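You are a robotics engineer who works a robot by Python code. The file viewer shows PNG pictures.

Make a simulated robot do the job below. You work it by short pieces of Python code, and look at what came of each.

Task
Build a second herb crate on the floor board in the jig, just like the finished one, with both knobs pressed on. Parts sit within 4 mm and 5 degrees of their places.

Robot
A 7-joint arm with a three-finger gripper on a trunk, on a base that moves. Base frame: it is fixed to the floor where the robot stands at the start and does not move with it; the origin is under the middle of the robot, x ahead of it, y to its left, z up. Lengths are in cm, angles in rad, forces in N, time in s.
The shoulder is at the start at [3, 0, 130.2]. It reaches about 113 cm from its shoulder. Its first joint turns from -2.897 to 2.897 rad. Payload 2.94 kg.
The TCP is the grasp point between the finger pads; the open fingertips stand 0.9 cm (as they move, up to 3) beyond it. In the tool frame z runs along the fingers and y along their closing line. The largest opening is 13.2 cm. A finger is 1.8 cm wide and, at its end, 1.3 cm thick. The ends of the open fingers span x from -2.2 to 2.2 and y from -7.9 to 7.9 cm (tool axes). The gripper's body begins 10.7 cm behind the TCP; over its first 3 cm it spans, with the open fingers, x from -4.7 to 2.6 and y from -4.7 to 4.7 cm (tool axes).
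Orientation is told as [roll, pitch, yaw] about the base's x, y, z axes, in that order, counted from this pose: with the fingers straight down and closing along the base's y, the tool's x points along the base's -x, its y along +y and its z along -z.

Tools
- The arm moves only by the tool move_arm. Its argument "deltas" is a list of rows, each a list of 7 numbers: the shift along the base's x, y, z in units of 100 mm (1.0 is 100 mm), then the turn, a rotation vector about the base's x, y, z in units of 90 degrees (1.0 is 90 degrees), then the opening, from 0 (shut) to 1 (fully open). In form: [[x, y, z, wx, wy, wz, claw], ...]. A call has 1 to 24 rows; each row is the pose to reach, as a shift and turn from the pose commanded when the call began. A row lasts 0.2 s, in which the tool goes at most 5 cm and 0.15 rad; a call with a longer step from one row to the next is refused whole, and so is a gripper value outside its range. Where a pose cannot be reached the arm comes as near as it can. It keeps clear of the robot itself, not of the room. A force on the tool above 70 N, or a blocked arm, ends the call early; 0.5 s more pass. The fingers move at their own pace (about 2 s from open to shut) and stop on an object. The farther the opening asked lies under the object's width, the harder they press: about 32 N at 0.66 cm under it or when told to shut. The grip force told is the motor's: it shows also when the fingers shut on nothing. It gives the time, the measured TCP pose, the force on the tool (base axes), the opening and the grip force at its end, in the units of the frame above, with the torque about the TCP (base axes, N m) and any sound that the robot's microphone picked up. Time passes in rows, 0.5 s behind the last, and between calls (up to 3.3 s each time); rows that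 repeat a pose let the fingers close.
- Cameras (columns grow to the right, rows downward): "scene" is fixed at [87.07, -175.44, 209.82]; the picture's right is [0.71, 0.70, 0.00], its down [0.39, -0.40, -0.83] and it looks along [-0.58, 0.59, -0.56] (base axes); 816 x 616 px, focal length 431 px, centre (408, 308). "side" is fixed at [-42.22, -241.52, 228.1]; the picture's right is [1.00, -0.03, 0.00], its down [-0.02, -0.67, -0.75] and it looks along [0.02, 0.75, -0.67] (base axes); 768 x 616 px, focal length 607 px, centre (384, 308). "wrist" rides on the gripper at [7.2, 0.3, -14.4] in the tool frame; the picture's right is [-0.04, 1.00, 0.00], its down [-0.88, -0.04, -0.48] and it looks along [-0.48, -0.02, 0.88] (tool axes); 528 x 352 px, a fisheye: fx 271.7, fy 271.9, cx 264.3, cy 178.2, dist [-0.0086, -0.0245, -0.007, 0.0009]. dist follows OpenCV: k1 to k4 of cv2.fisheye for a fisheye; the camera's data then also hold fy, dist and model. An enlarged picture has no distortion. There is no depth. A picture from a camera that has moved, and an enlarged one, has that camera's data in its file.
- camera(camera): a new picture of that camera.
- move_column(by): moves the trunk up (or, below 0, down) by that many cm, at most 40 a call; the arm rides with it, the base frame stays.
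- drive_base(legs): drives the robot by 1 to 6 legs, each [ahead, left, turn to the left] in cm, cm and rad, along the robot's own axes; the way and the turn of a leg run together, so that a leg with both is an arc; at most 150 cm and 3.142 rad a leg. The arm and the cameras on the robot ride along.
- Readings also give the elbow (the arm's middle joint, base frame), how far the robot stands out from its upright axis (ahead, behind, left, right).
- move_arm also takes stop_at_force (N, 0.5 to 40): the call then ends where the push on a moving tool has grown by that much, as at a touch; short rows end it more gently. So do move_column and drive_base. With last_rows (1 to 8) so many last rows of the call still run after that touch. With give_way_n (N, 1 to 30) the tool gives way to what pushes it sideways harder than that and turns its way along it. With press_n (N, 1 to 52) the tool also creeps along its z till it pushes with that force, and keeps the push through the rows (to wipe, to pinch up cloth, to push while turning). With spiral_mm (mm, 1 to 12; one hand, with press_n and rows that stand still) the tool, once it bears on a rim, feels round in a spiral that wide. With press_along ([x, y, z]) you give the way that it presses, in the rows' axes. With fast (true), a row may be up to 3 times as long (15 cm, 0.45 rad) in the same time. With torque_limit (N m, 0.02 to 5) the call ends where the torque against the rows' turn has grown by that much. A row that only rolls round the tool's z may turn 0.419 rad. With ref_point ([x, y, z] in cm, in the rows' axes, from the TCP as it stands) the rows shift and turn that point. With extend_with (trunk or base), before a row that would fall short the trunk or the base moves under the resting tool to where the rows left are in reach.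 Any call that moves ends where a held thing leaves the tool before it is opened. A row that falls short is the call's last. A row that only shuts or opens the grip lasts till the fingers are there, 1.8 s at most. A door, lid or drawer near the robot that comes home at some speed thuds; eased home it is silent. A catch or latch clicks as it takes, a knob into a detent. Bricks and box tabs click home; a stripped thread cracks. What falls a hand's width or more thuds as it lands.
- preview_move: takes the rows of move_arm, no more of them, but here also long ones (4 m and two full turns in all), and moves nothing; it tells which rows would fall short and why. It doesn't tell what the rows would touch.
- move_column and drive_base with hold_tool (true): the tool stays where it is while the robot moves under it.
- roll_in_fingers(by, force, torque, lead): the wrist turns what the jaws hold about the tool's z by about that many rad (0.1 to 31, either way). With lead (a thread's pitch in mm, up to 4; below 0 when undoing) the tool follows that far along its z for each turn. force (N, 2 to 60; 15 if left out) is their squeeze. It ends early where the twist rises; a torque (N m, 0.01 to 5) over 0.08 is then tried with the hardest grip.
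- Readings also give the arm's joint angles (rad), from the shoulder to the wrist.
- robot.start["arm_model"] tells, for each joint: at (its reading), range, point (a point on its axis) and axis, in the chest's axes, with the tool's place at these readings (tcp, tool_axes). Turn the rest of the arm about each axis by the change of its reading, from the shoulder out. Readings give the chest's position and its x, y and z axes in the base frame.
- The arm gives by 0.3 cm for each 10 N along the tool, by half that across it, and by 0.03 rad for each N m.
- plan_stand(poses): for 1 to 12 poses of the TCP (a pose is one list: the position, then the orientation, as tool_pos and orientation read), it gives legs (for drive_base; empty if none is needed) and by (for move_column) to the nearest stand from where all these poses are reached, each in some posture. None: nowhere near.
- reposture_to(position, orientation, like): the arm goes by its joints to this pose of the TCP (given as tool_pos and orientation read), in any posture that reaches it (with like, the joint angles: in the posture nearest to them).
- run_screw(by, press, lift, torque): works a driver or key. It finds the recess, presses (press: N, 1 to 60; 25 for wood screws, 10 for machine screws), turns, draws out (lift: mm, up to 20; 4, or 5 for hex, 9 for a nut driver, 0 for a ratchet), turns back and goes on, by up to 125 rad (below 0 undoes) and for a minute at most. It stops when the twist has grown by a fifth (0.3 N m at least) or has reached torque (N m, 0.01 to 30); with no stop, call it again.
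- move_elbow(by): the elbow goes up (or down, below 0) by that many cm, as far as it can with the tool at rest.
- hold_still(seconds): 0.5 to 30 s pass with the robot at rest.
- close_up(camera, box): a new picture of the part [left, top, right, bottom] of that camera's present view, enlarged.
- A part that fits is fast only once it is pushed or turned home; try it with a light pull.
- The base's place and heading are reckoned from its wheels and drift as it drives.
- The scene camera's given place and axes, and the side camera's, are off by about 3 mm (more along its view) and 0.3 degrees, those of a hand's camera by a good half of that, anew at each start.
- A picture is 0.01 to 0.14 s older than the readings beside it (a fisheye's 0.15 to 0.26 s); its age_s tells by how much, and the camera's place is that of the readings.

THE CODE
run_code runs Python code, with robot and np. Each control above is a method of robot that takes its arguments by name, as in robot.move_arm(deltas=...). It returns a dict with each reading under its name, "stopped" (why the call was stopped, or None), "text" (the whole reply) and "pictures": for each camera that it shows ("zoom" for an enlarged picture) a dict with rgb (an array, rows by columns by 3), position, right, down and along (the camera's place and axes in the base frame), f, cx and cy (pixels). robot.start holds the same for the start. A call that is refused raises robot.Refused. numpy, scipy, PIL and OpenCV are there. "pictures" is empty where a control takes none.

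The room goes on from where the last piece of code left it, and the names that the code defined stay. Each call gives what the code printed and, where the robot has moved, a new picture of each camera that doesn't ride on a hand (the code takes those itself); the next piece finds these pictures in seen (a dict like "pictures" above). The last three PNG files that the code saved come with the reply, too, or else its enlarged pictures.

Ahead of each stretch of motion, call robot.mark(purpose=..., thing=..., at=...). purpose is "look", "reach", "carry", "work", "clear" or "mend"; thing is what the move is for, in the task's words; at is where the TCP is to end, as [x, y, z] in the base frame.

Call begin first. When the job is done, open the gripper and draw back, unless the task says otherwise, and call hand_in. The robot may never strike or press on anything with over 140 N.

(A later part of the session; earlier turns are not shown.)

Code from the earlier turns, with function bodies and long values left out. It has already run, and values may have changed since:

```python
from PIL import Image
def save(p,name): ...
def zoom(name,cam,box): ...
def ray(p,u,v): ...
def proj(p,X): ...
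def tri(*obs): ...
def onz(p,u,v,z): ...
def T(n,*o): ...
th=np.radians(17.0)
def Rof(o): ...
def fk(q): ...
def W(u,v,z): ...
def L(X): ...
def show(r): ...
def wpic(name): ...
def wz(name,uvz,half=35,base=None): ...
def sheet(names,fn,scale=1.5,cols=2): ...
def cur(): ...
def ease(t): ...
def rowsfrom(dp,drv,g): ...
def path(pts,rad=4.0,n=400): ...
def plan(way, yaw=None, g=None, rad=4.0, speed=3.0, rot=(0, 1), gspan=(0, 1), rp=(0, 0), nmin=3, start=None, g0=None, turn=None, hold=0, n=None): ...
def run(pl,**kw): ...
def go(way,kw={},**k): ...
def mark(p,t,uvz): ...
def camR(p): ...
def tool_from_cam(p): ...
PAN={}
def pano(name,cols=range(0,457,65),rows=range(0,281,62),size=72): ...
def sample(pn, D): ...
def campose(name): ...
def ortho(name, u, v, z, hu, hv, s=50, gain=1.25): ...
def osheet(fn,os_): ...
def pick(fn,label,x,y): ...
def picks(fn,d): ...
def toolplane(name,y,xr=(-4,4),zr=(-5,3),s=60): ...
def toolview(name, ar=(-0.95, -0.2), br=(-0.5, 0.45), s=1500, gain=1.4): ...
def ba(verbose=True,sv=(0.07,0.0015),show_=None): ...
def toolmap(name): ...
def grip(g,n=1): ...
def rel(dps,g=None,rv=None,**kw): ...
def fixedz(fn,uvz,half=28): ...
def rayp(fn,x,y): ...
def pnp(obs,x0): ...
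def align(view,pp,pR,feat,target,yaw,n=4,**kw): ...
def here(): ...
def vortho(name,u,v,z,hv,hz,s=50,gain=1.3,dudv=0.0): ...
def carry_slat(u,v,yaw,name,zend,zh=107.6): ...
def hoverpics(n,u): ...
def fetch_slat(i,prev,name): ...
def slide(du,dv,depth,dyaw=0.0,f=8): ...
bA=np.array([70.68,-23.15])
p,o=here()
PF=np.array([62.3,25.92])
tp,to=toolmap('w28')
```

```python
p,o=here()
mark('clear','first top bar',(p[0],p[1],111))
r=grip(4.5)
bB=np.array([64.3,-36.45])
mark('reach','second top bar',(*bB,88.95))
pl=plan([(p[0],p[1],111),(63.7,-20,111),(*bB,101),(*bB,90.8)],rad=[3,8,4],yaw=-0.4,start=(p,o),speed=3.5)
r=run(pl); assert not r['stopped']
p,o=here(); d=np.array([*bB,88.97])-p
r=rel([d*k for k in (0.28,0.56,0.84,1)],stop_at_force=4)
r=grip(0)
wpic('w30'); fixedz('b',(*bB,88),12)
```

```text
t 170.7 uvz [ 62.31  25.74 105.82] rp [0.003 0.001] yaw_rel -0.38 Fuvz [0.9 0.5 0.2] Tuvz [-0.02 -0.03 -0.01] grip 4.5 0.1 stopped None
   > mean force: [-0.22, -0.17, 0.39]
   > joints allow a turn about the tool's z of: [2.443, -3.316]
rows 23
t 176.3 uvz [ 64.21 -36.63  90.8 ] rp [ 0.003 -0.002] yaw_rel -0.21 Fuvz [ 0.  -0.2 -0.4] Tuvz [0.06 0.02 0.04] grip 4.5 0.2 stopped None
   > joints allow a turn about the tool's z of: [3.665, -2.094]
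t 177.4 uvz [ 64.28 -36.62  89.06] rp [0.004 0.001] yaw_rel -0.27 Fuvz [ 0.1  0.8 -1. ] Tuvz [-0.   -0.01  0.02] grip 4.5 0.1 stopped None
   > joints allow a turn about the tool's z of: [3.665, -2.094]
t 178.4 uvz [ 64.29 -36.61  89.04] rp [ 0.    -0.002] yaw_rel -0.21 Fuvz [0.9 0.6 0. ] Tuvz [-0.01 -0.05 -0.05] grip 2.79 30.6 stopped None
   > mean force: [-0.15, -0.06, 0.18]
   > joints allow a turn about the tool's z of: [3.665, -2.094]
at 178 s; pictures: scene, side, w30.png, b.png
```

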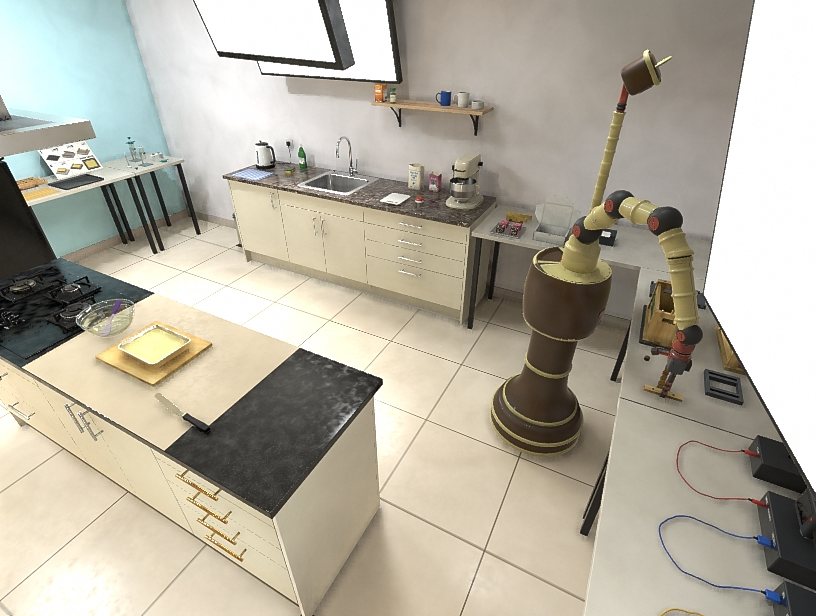

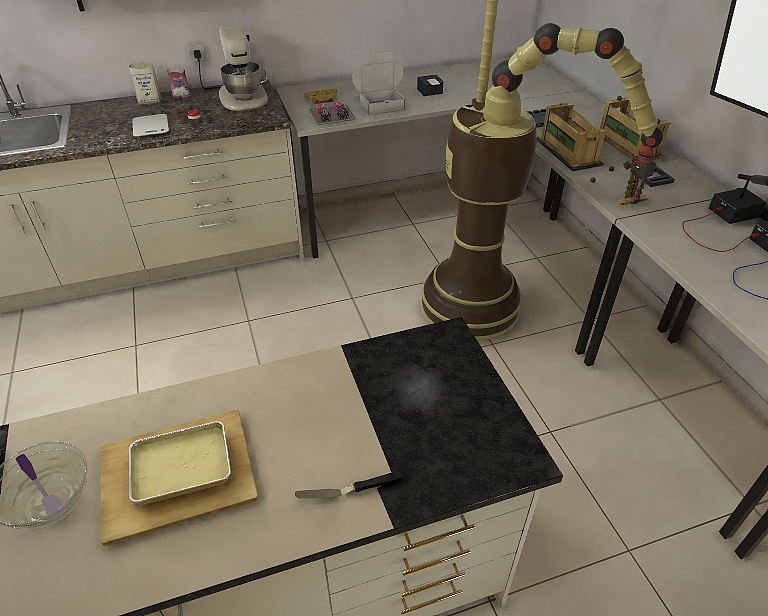

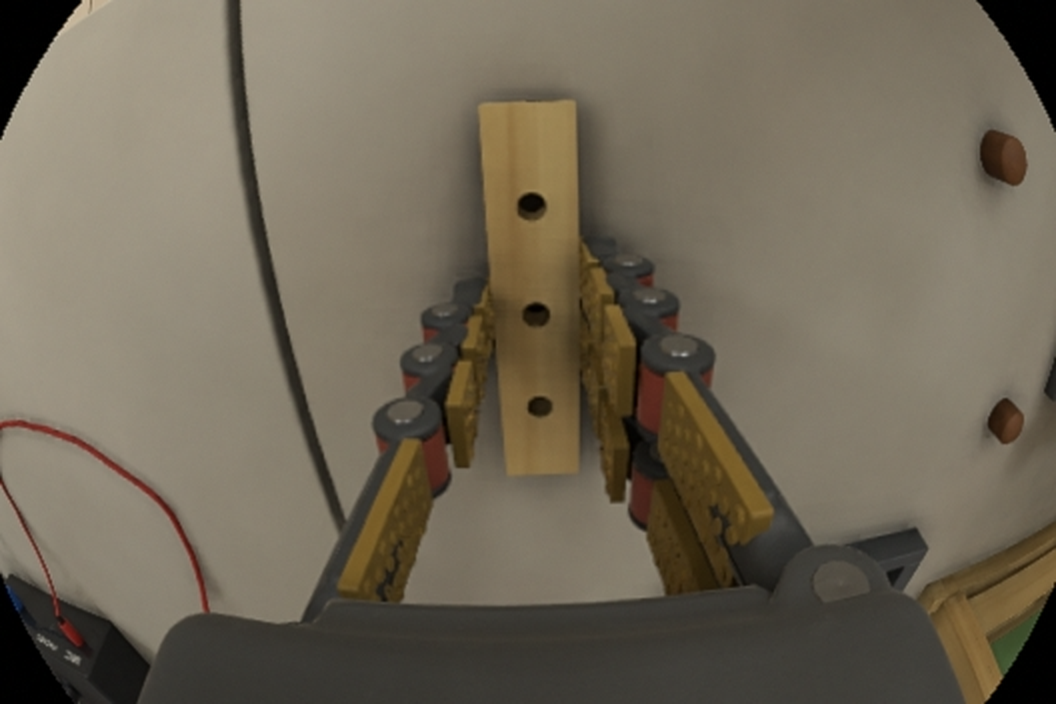

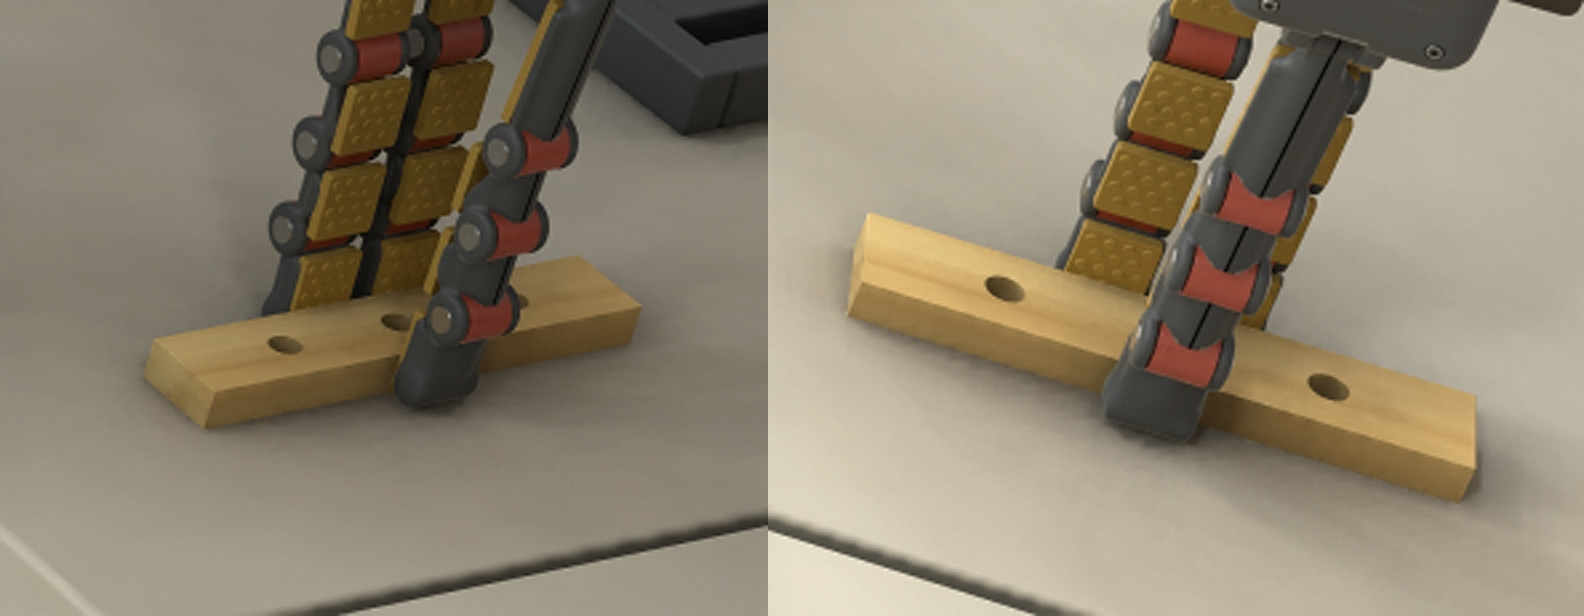

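```python
p,o=here()
T_=np.array([62.05,-2.12])
mark('carry','second top bar',(*T_,105.8))
r=go([(p[0]-0.4,p[1]+8,111.3),(T_[0],T_[1]-1,111.3),(*T_,109.2),(*T_,108.6)],rad=[10,2,0.3],yaw=-0.35,start=(p,o),speed=3.2,rot=(0.1,0.85),hold=1)
pano('w31',cols=[195,235,270,325,390,455],rows=range(0,281,62)); tp,to=toolmap('w31'); print(tp,np.degrees(to-[0,0,th]),L(campose('w31')[0]))
osheet('a',[ortho('w31',62.3,26,104.0,8,2.5,60),ortho('w31',62.3,0,102.6,8,3,60),ortho('w31',62.3,-2,tp[2]-1.75,8,2,60),ortho('w31',57,-2,87.83,3,4,60)])
fixedz('b',(*T_,105),10)
```

```text
rows 17
t 182.9 uvz [ 61.97  -2.04 108.48] rp [0.001 0.   ] yaw_rel -0.27 Fuvz [-1.  -0.3 -0.5] Tuvz [-0.01  0.    0.01] grip 2.79 31.6 stopped None
   > joints allow a turn about the tool's z of: [3.142, -2.793]
[ 61.90569791  -1.8971384  108.37381994] [-0.01192675  0.03513634 -0.31225945] [ 54.87334378  -1.78145372 122.77768117]
at 183 s; pictures: scene, side, a.png, b.png
```

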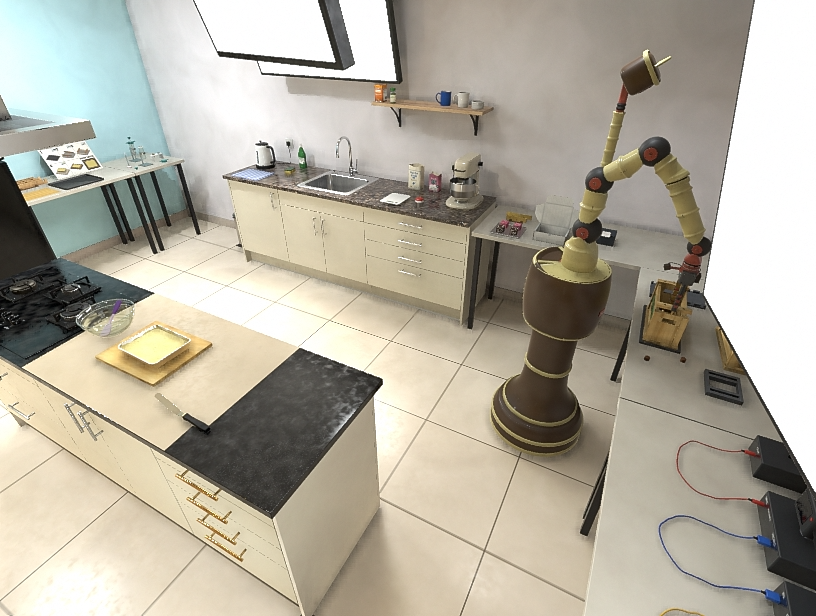

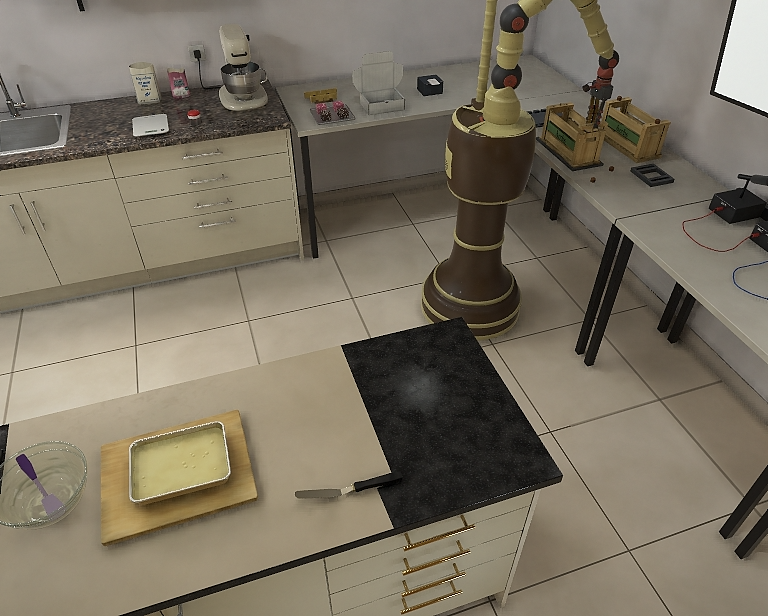

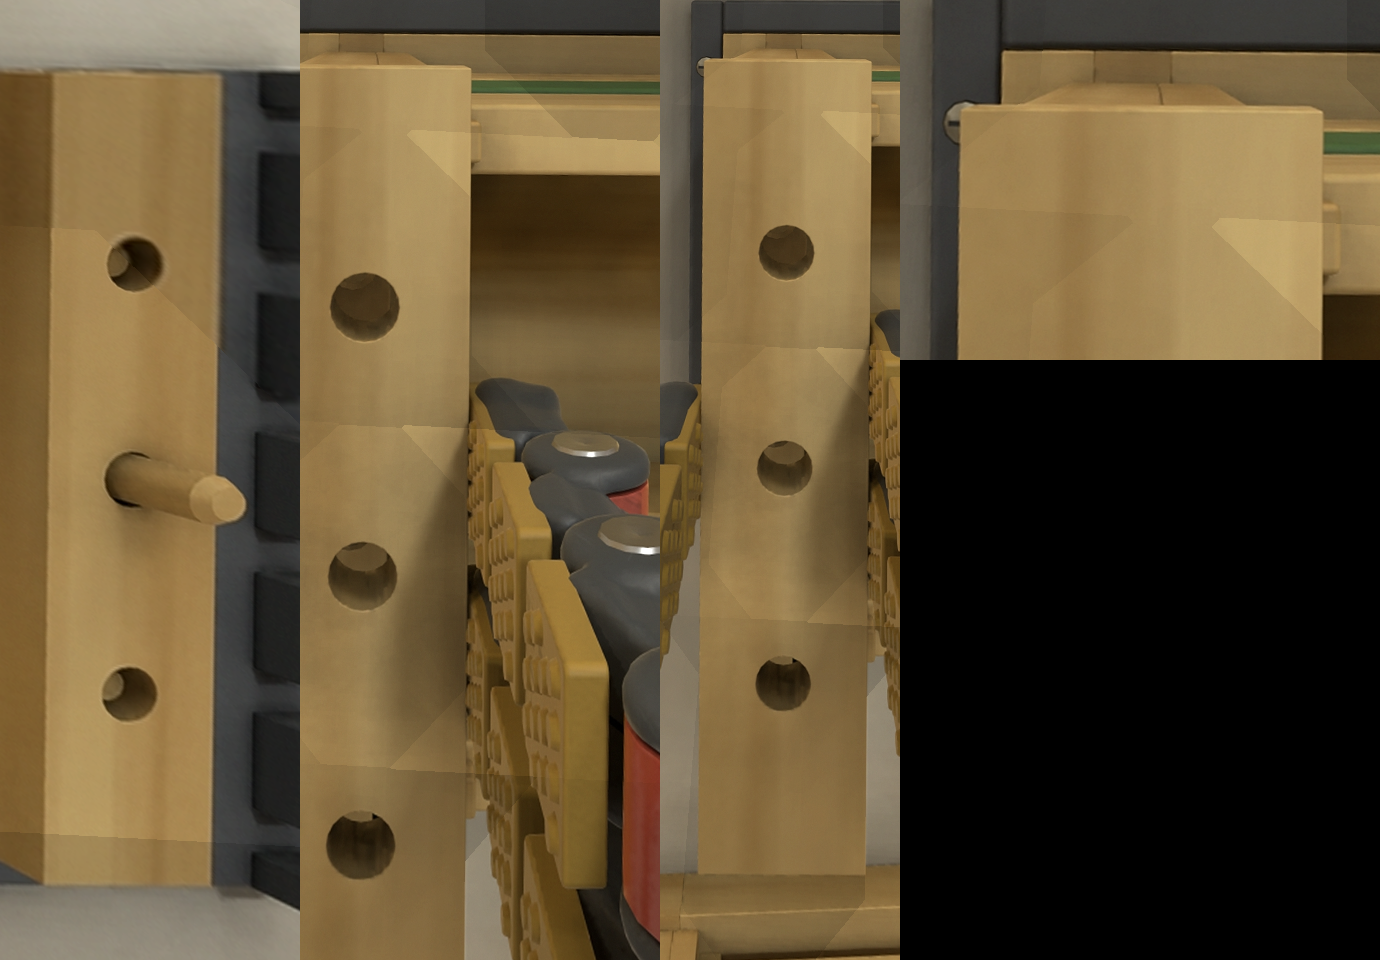

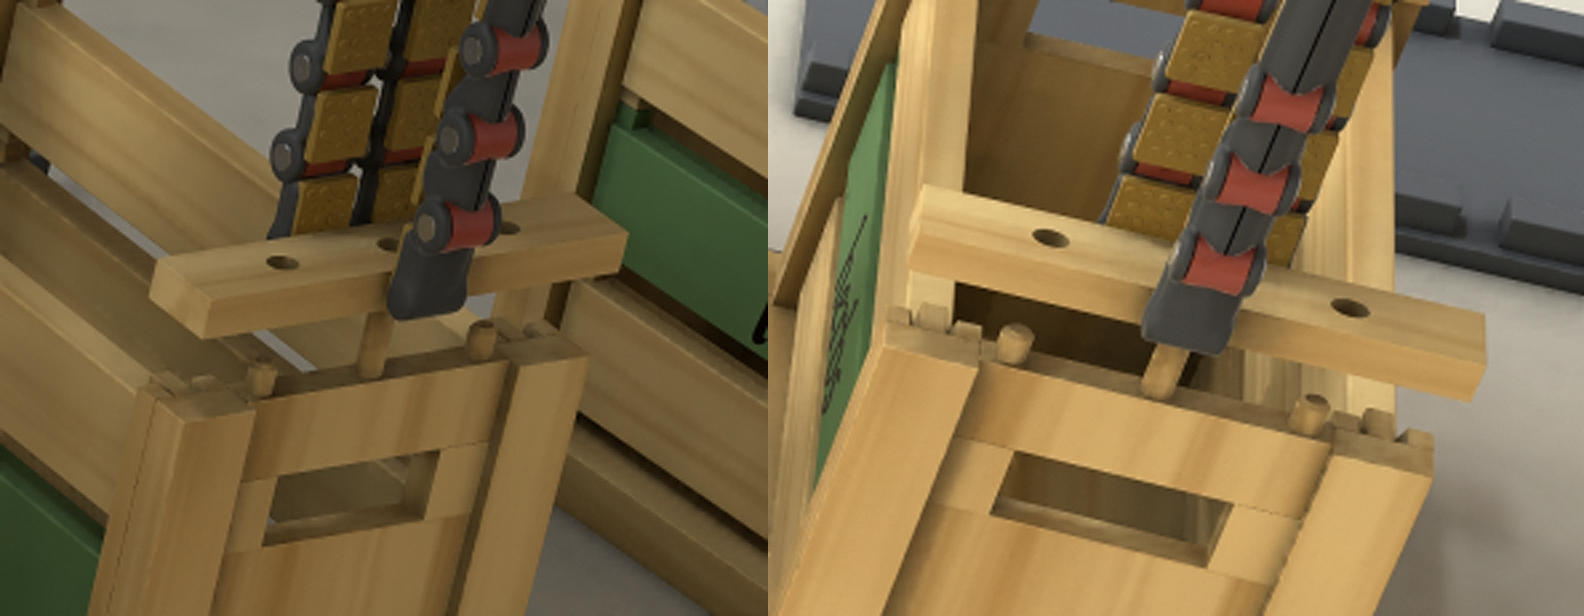

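```python
r=rel([(-0.03,-0.22,-z) for z in (0.03,0.2,0.45,0.75,1.1,1.45,1.75,2.05,2.35,2.65,2.95,3.25)],stop_at_force=8)
wpic('w32'); fixedz('b',(*T_,104),10)
pano('w32',cols=[0,65,130],rows=range(0,200,62)); print(toolmap('w32'),L(campose('w32')[0]))
osheet('a',[ortho('w32',57.5,-16.3,86.15,2.5,2.8,70),ortho('w32',71.5,-10.3,86.15,2.5,2.8,70),ortho('w14',57.5,-16.3,86.15,2.5,2.8,70),ortho('w14',71.5,-10.3,86.15,2.5,2.8,70)])
```

```text
t 184.4 uvz [ 61.84  -2.24 108.05] rp [0.    0.001] yaw_rel -0.16 Fuvz [-0.9 -0.7  2.3] Tuvz [0.04 0.07 0.03] grip 2.79 31.5 stopped stopped in row 5: the force on the tool changed by as much as was asked; the commanded pose now lies on the row's line, as far along as the tool got
   > joints allow a turn about the tool's z of: [3.142, -2.793]
   > stopped in row 5: the force on the tool changed by as much as was asked; the commanded pose now lies on the row's line, as far along as the tool got
(array([ 61.86442213,  -2.19323334, 108.16490441]), array([0.00045207, 0.00207647, 0.29148408])) [ 54.85262151  -2.08876194 122.57729586]
at 184 s; pictures: scene, side, w32.png, b.png, a.png
```

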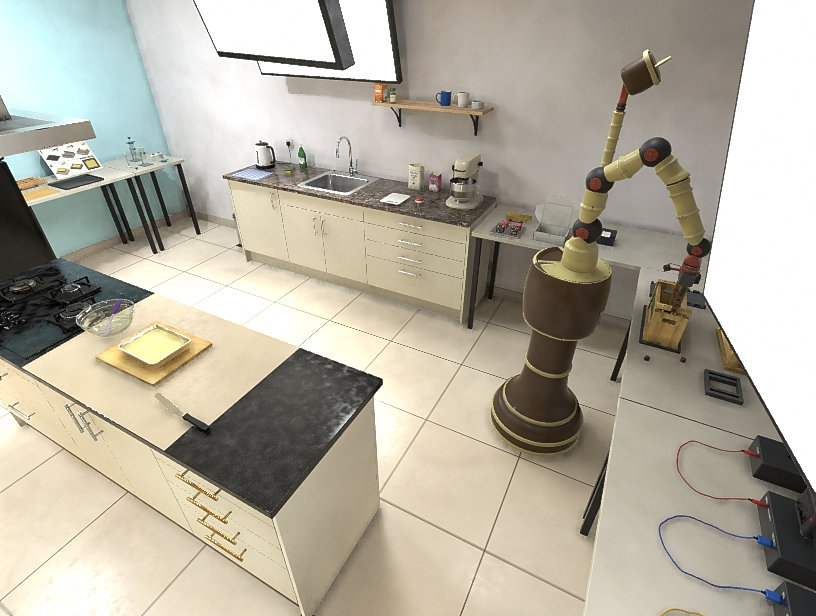

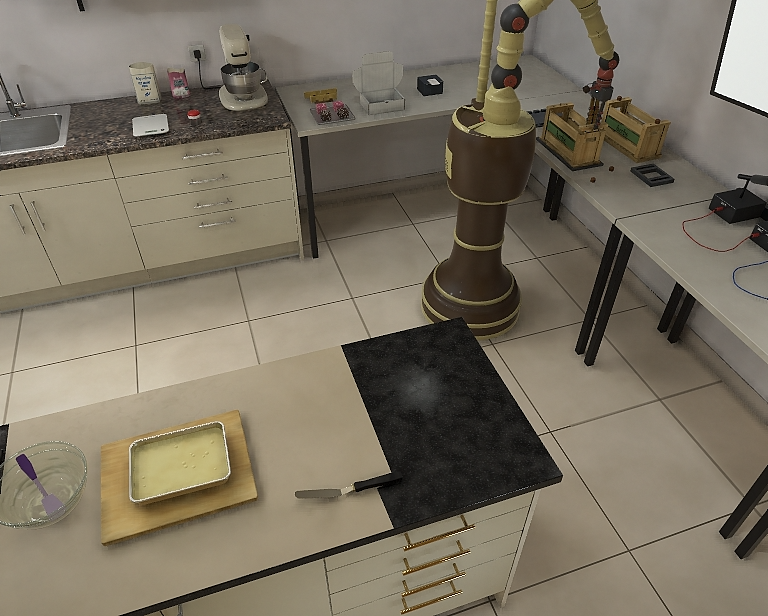

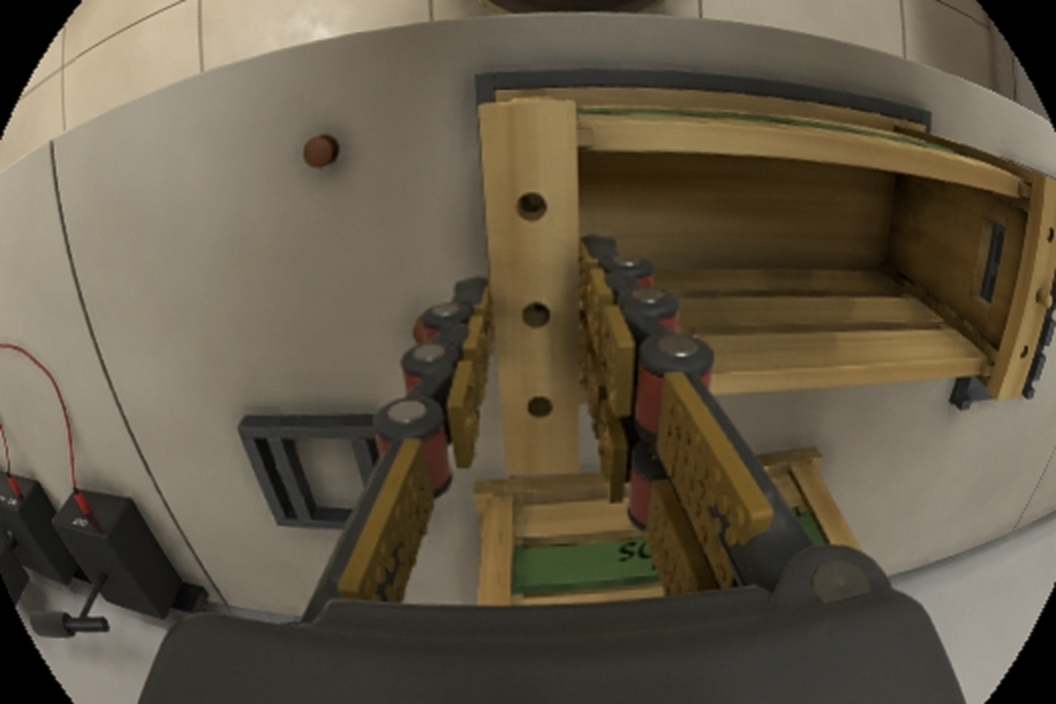

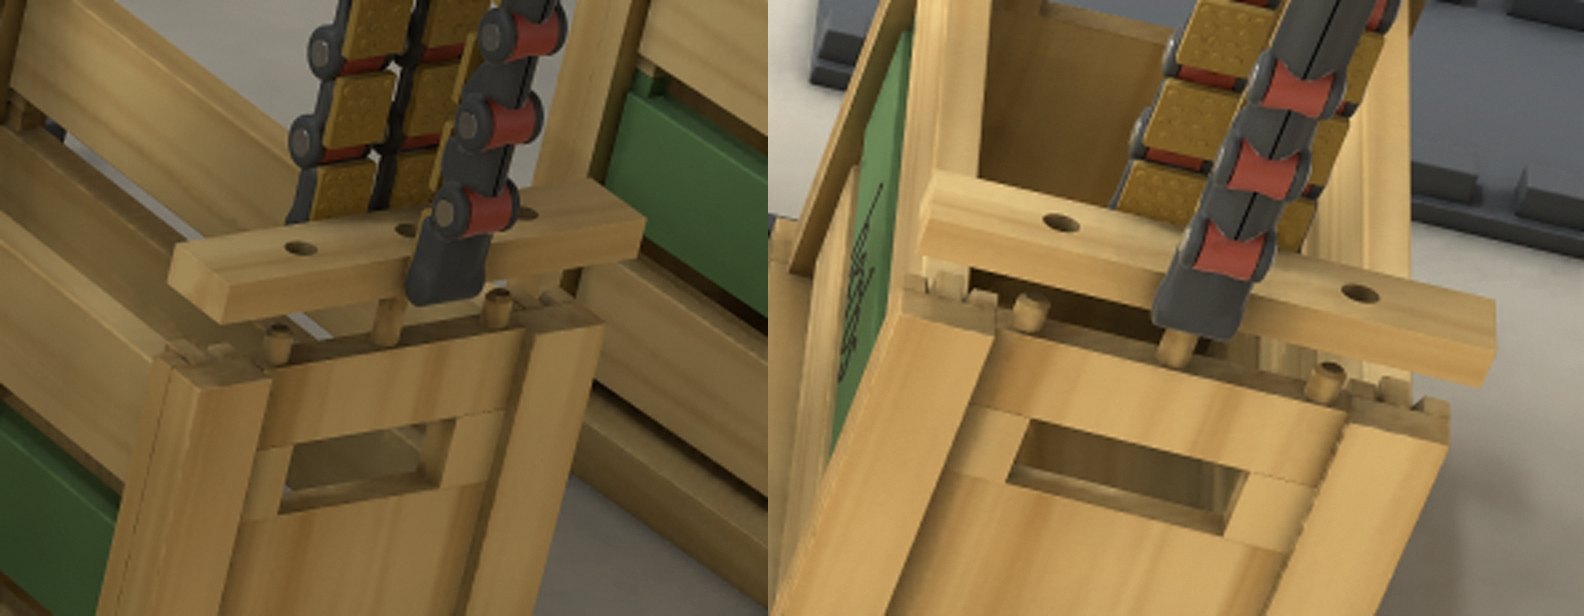

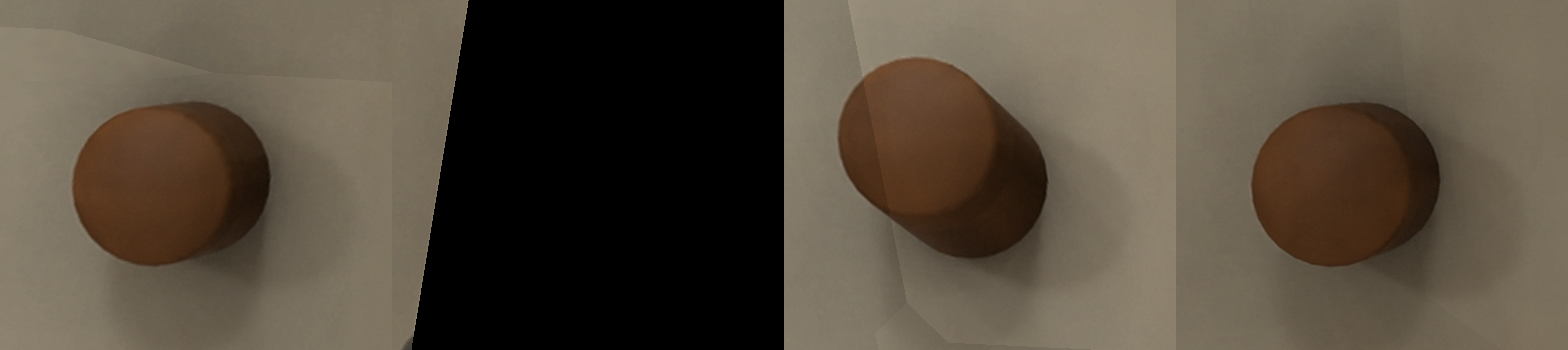

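```python
pano('w33',cols=[195,235,270,325,390,455],rows=range(0,281,62)); tp,to=toolmap('w33'); print(tp,np.degrees(to-[0,0,th]),L(campose('w33')[0]))
osheet('a',[ortho('w33',62.3,26,104.0,8,2.5,60),ortho('w33',62.3,-2,tp[2]-1.75,8,2,60),ortho('w33',57,-2,87.83,3,4,60)])
ims=[]
for c in [(266,103),(268,157),(270,203)]:
    z=robot.close_up(camera='wrist',box=[c[0]-14,c[1]-14,c[0]+14,c[1]+14])['pictures']['zoom']; PAN['w33']['tiles'].append(z); print(z['f'])
osheet('b',[ortho('w33',u,-2.15,tp[2]-1.75,0.8,0.8,300,gain=1.8) for u in (58.45,62.05,65.65)])
```

```text
[ 61.86442213  -2.19323334 108.16490441] [ 0.02590167  0.11897278 -0.29919225] [ 54.85262151  -2.08876194 122.57729586]
1969.7
1969.7
1969.7
at 184 s; pictures: a.png, b.png
```

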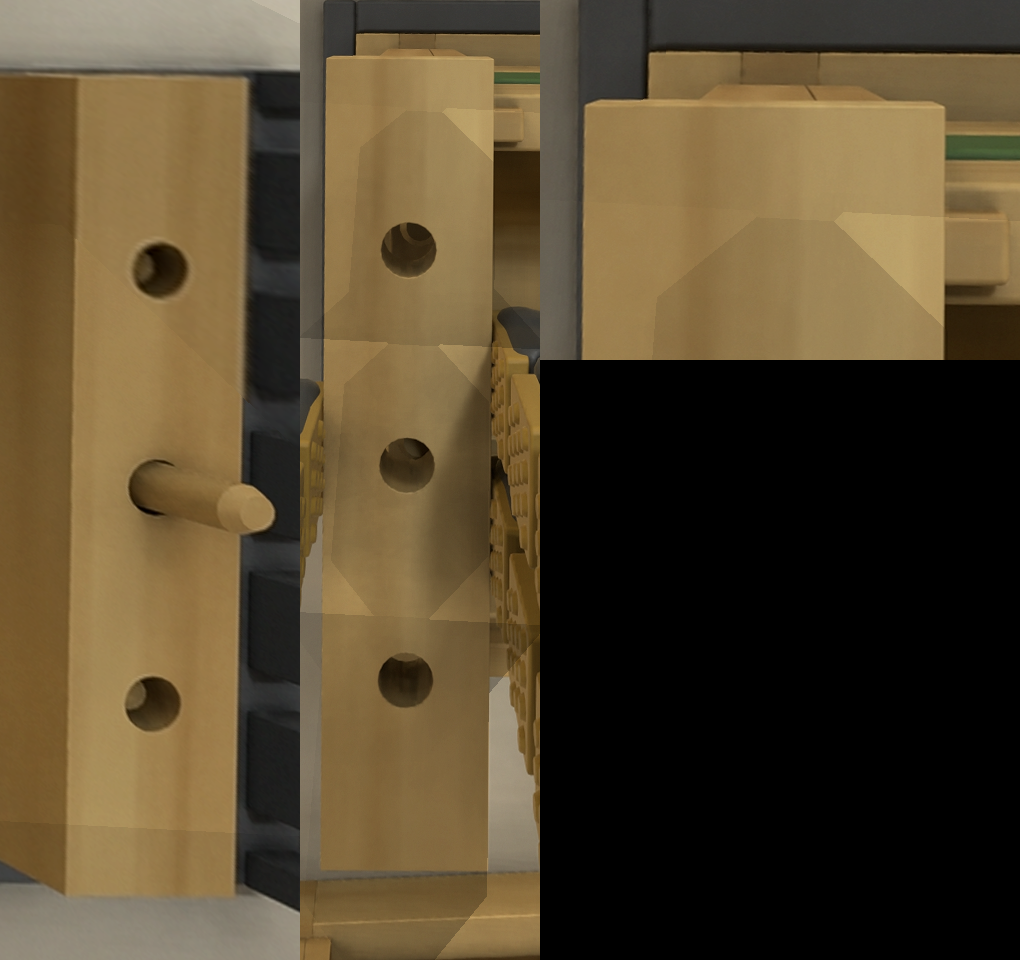

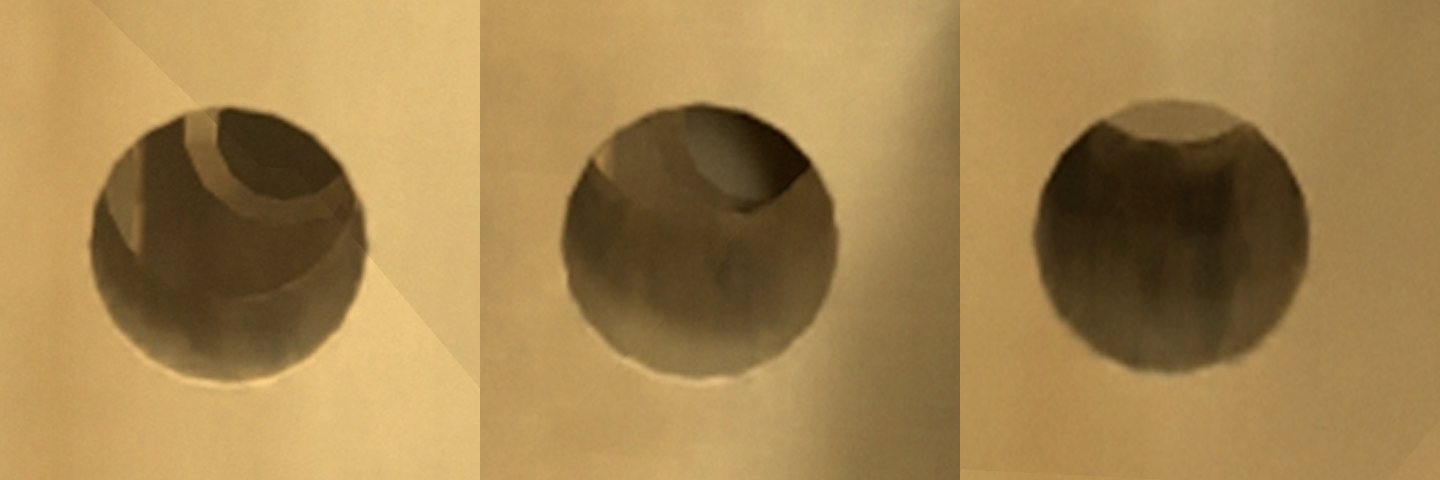

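```python
r=rel([(0.02,0.19,-z) for z in (-0.08,0.05,0.3,0.6,0.9,1.2,1.5,1.8,2.1,2.4,2.7)],stop_at_force=8)
wpic('w34'); fixedz('b',(*T_,104),10)
```

```text
t 187.4 uvz [ 61.94  -2.03 105.93] rp [ 0.    -0.001] yaw_rel -0.16 Fuvz [0.2 0.6 2.1] Tuvz [-0.01  0.    0.02] grip 2.79 32.1 stopped stopped in row 11: the force on the tool changed by as much as was asked; the commanded pose now lies on the row's line, as far along as the tool got
   > joints allow a turn about the tool's z of: [3.142, -2.793]
   > stopped in row 11: the force on the tool changed by as much as was asked; the commanded pose now lies on the row's line, as far along as the tool got
at 187 s; pictures: scene, side, w34.png, b.png
```

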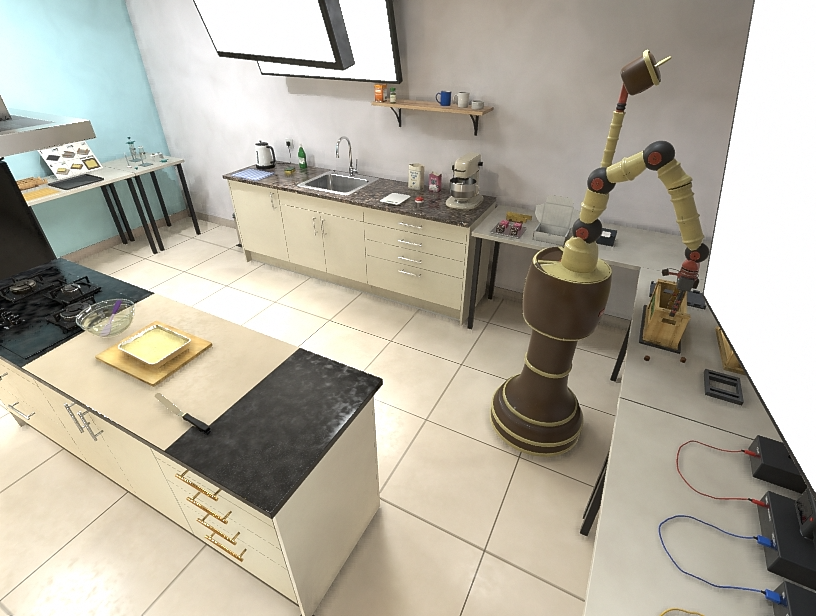

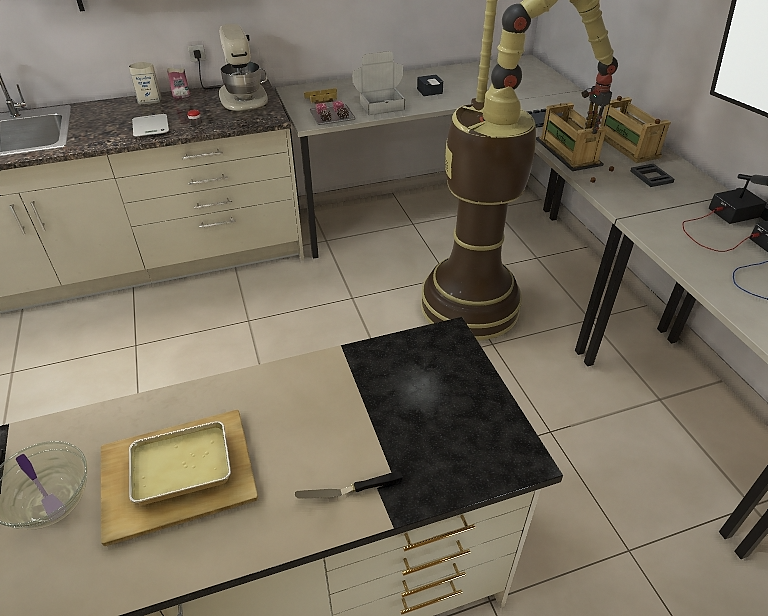

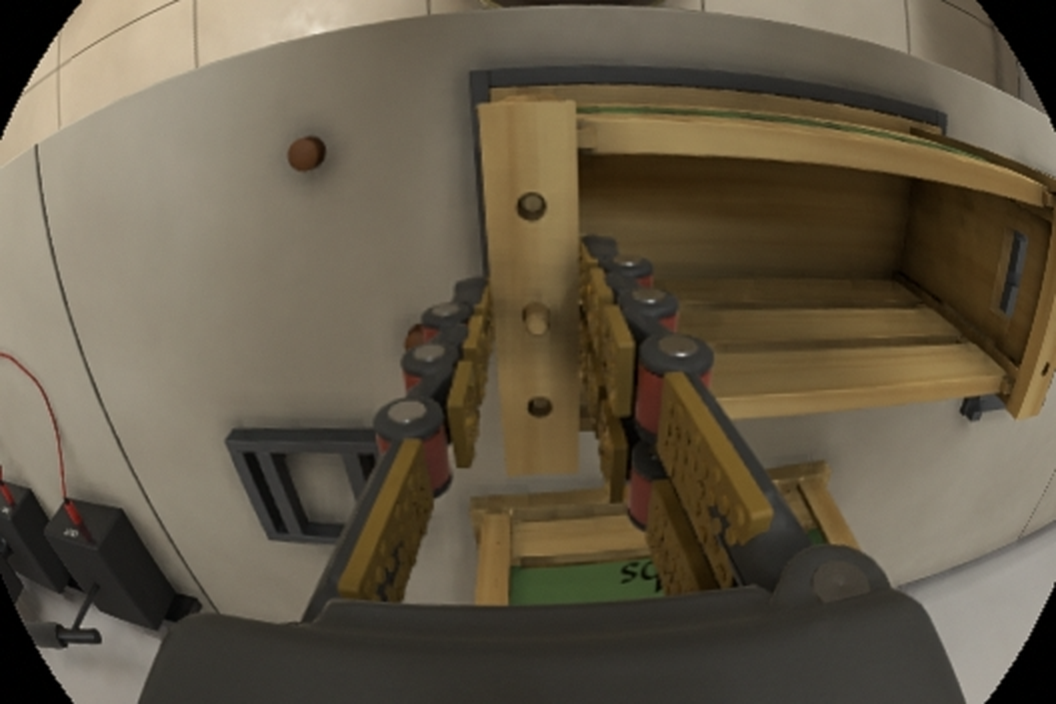

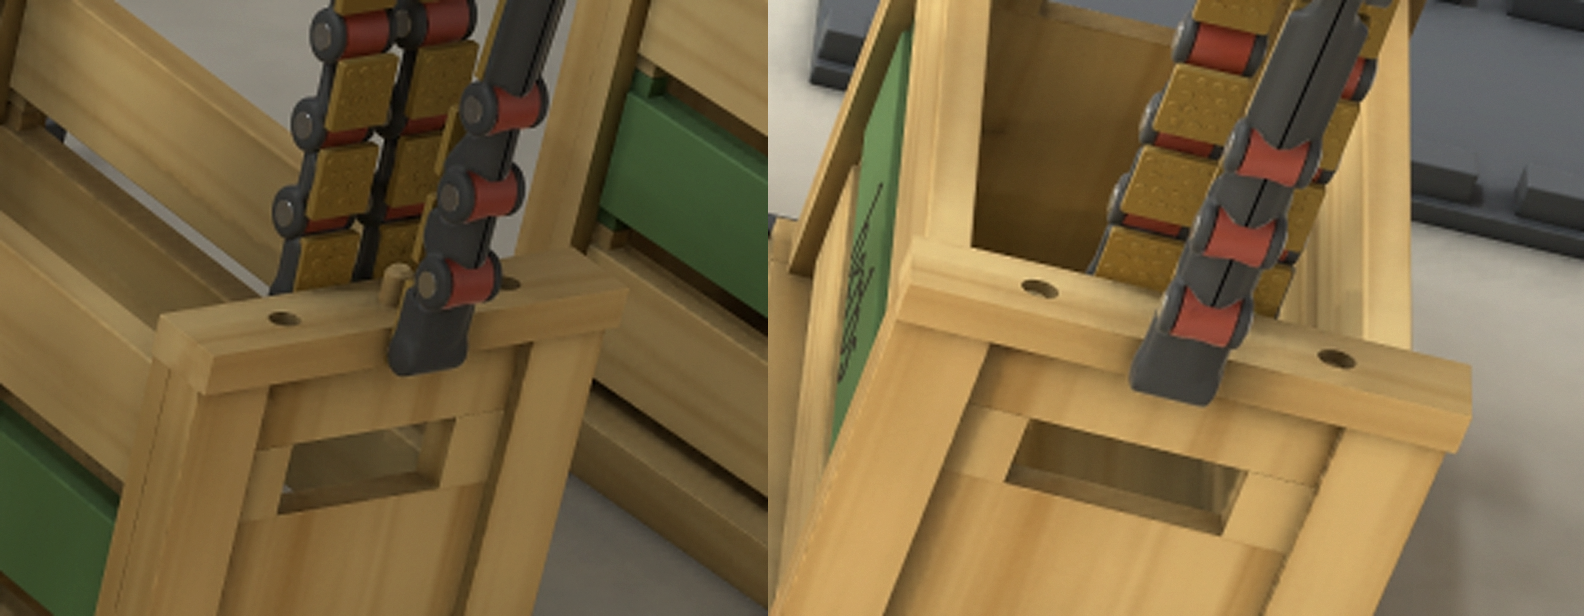

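```python
pano('w34',cols=[195,235,270],rows=range(0,200,62))
p,o=here()
mark('clear','second top bar',(p[0],p[1],110))
r=grip(4.2)
K1=np.array([57.55,-16.4]); K2=np.array([71.5,-10.42])
mark('reach','first knob',(*K1,89.25))
r=go([(p[0],p[1],110.5),(K1[0]+1,K1[1]+3,110.5),(*K1,101),(*K1,92.1),(*K1,91.6)],rad=[2,5,4,0.2],yaw=-0.3,start=(p,o),speed=2.8,hold=1)
wpic('w35'); pano('w35',cols=[195,235,270],rows=range(62,200,62)); tp,to=toolmap('w35'); print(tp,np.degrees(to-[0,0,th]),L(campose('w35')[0]))
Image.fromarray(toolview('w35',ar=(-0.6,-0.2),br=(-0.25,0.25),s=2000)).save('a.png')
fixedz('b',(*K1,88),10)
```

```text
t 188.2 uvz [ 61.89  -2.04 105.89] rp [-0.002  0.001] yaw_rel -0.16 Fuvz [0.1 0.3 0.3] Tuvz [ 0.01 -0.03  0.02] grip 4.2 0.1 stopped None
   > mean force: [0.16, -0.03, 0.78]
   > joints allow a turn about the tool's z of: [3.142, -2.793]
rows 14
t 191.8 uvz [ 57.46 -16.59  91.59] rp [ 0.    -0.001] yaw_rel -0.16 Fuvz [-0.4  0.2 -0.2] Tuvz [-0.02  0.02  0.  ] grip 4.2 0.1 stopped None
   > joints allow a turn about the tool's z of: [3.491, -2.443]
[ 57.51876467 -16.5131739   91.47148864] [-0.12399558 -0.00886973 -0.27838812] [ 50.47512401 -16.37300625 105.86823947]
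at 192 s; pictures: scene, side, w35.png, a.png, b.png
```

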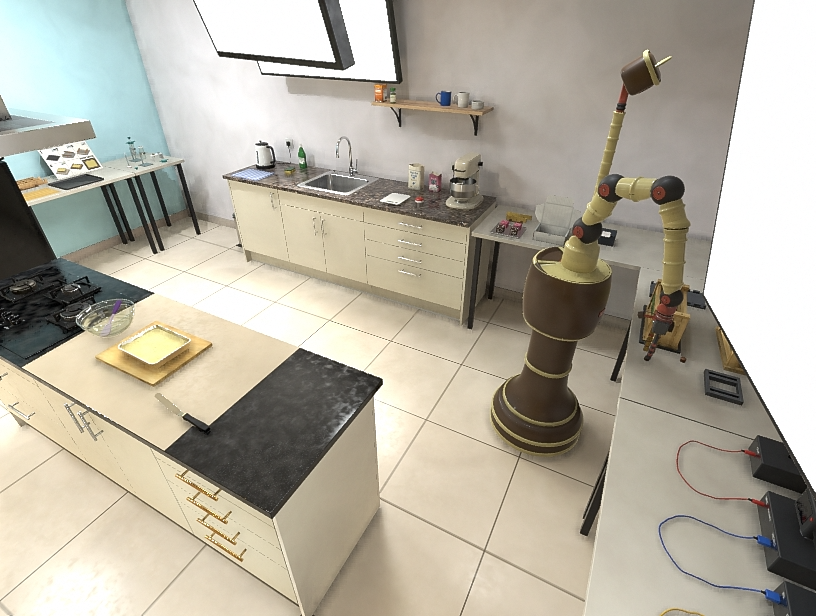

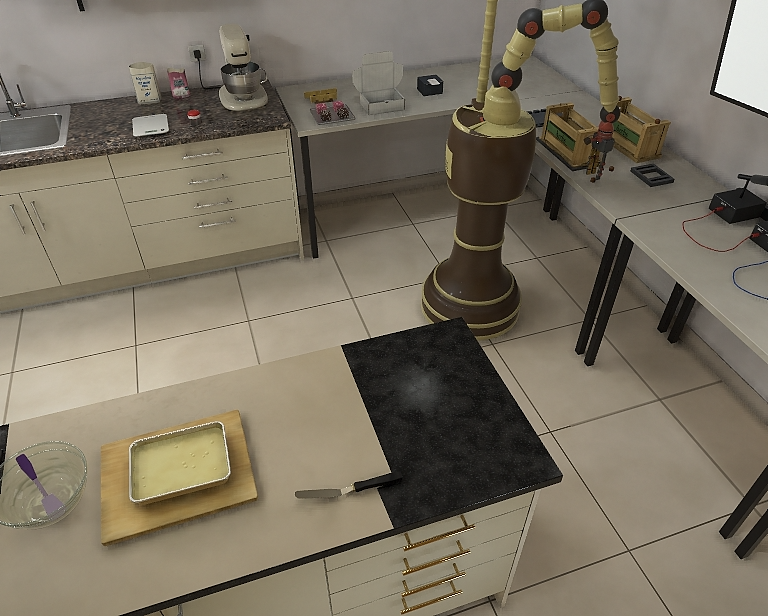

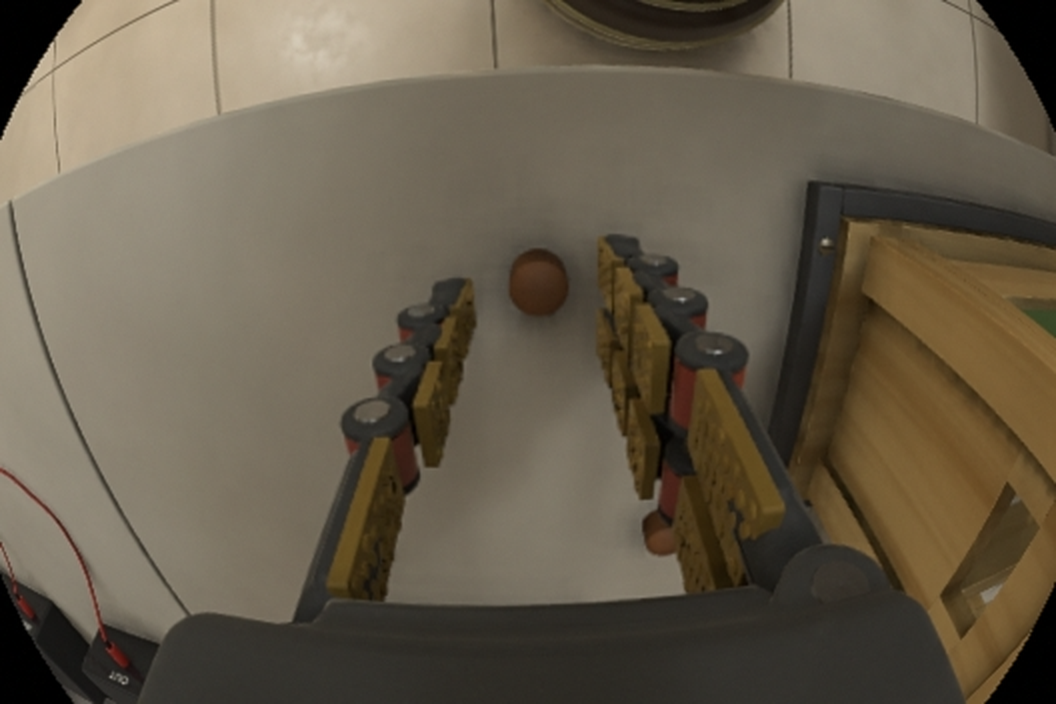

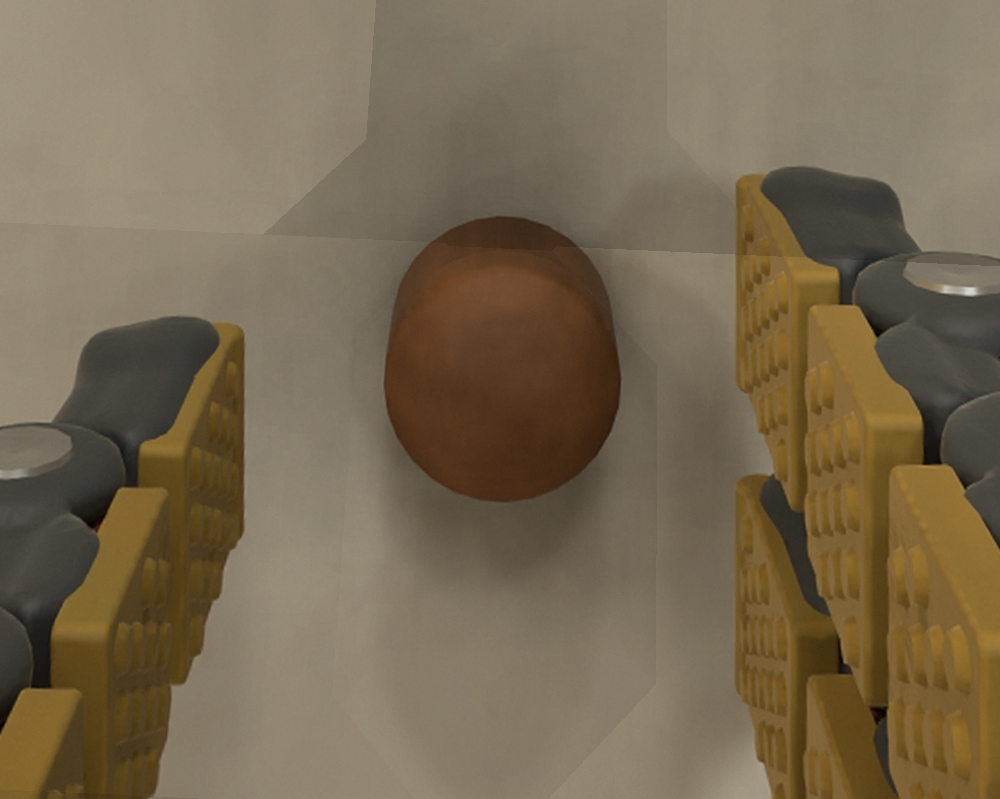

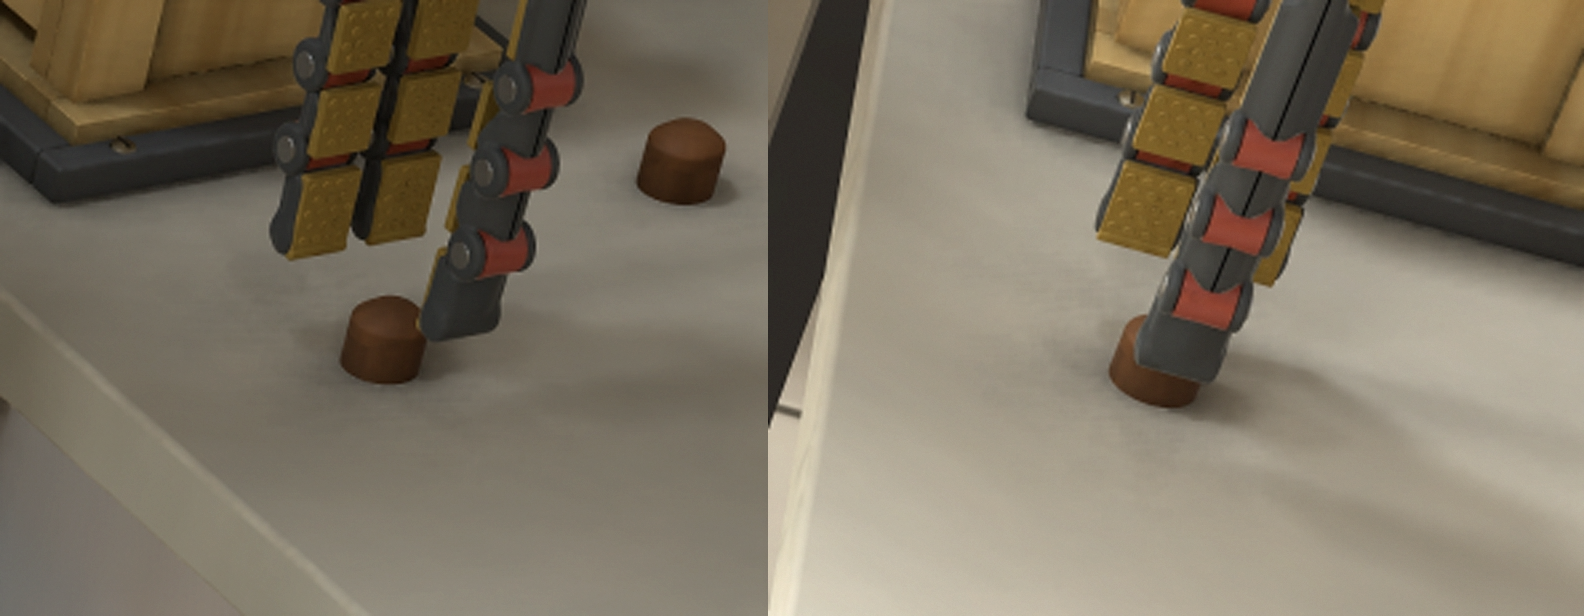

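```python
d=np.array([0.1,0.1,-2.45]); r=rel([d*0.3,d*0.7,d*0.95,d])
r=grip(0); assert 1.8<r['grip_width']<2.4
pano('w36',cols=[195,235,270],rows=range(62,200,62)); im0=toolview('w36',ar=(-0.6,-0.25),br=(-0.15,0.15),s=2000)
p,o=here()
mark('carry','first knob',(*PF,107.2))
r=go([(p[0]+0.5,p[1]+2,112),(PF[0],PF[1]-1,112),(*PF,109.5),(*PF,108.9)],rad=[6,2,0.3],yaw=-0.3,start=(p,o),speed=3.2,rot=(0.1,0.85),hold=2)
def knobpics(n,PP,im0):
    pano(n,cols=[195,235,270],rows=range(0,281,62)); tp,to=toolmap(n); print(tp,np.degrees(to-[0,0,th]),L(campose(n)[0]))
    osheet('a',[ortho(n,62.3,round(PP[1]),104.05,8,2.5,60),ortho(n,62.3,round(PP[1]),tp[2]-3.1,2.5,2.5,150)])
    Image.fromarray(np.hstack([im0,toolview(n,ar=(-0.6,-0.25),br=(-0.15,0.15),s=2000)])).save('c.png')
    fixedz('b',(*PP,105),10)
knobpics('w37',PF,im0)
```

```text
t 192.8 uvz [ 57.71 -16.22  89.06] rp [ 0.    -0.003] yaw_rel -0.33 Fuvz [-0.9 -0.5  0.6] Tuvz [0.02 0.02 0.03] grip 4.2 0.0 stopped None
   > joints allow a turn about the tool's z of: [3.491, -2.443]
t 194.0 uvz [ 57.55 -16.26  89.07] rp [0.    0.003] yaw_rel -0.27 Fuvz [-0.1 -0.3  0.1] Tuvz [0.01 0.02 0.  ] grip 2.08 31.5 stopped None
   > mean force: [-0.11, -0.03, 0.26]
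   > joints allow a turn about the tool's z of: [3.491, -2.443]
rows 22
t 199.3 uvz [ 62.45  25.72 108.93] rp [-0.001  0.001] yaw_rel -0.27 Fuvz [ 1.  -0.3  0.4] Tuvz [ 0.   -0.02  0.01] grip 2.08 31.5 stopped None
   > mean force: [0.29, 0.01, -0.26]
   > joints allow a turn about the tool's z of: [2.443, -3.316]
[ 62.38115736  25.9817344  108.81479148] [-0.0573816  0.1130246 -0.2664584] [ 55.36760307  26.10261011 123.22765258]
at 199 s; pictures: scene, side, a.png, c.png, b.png
```

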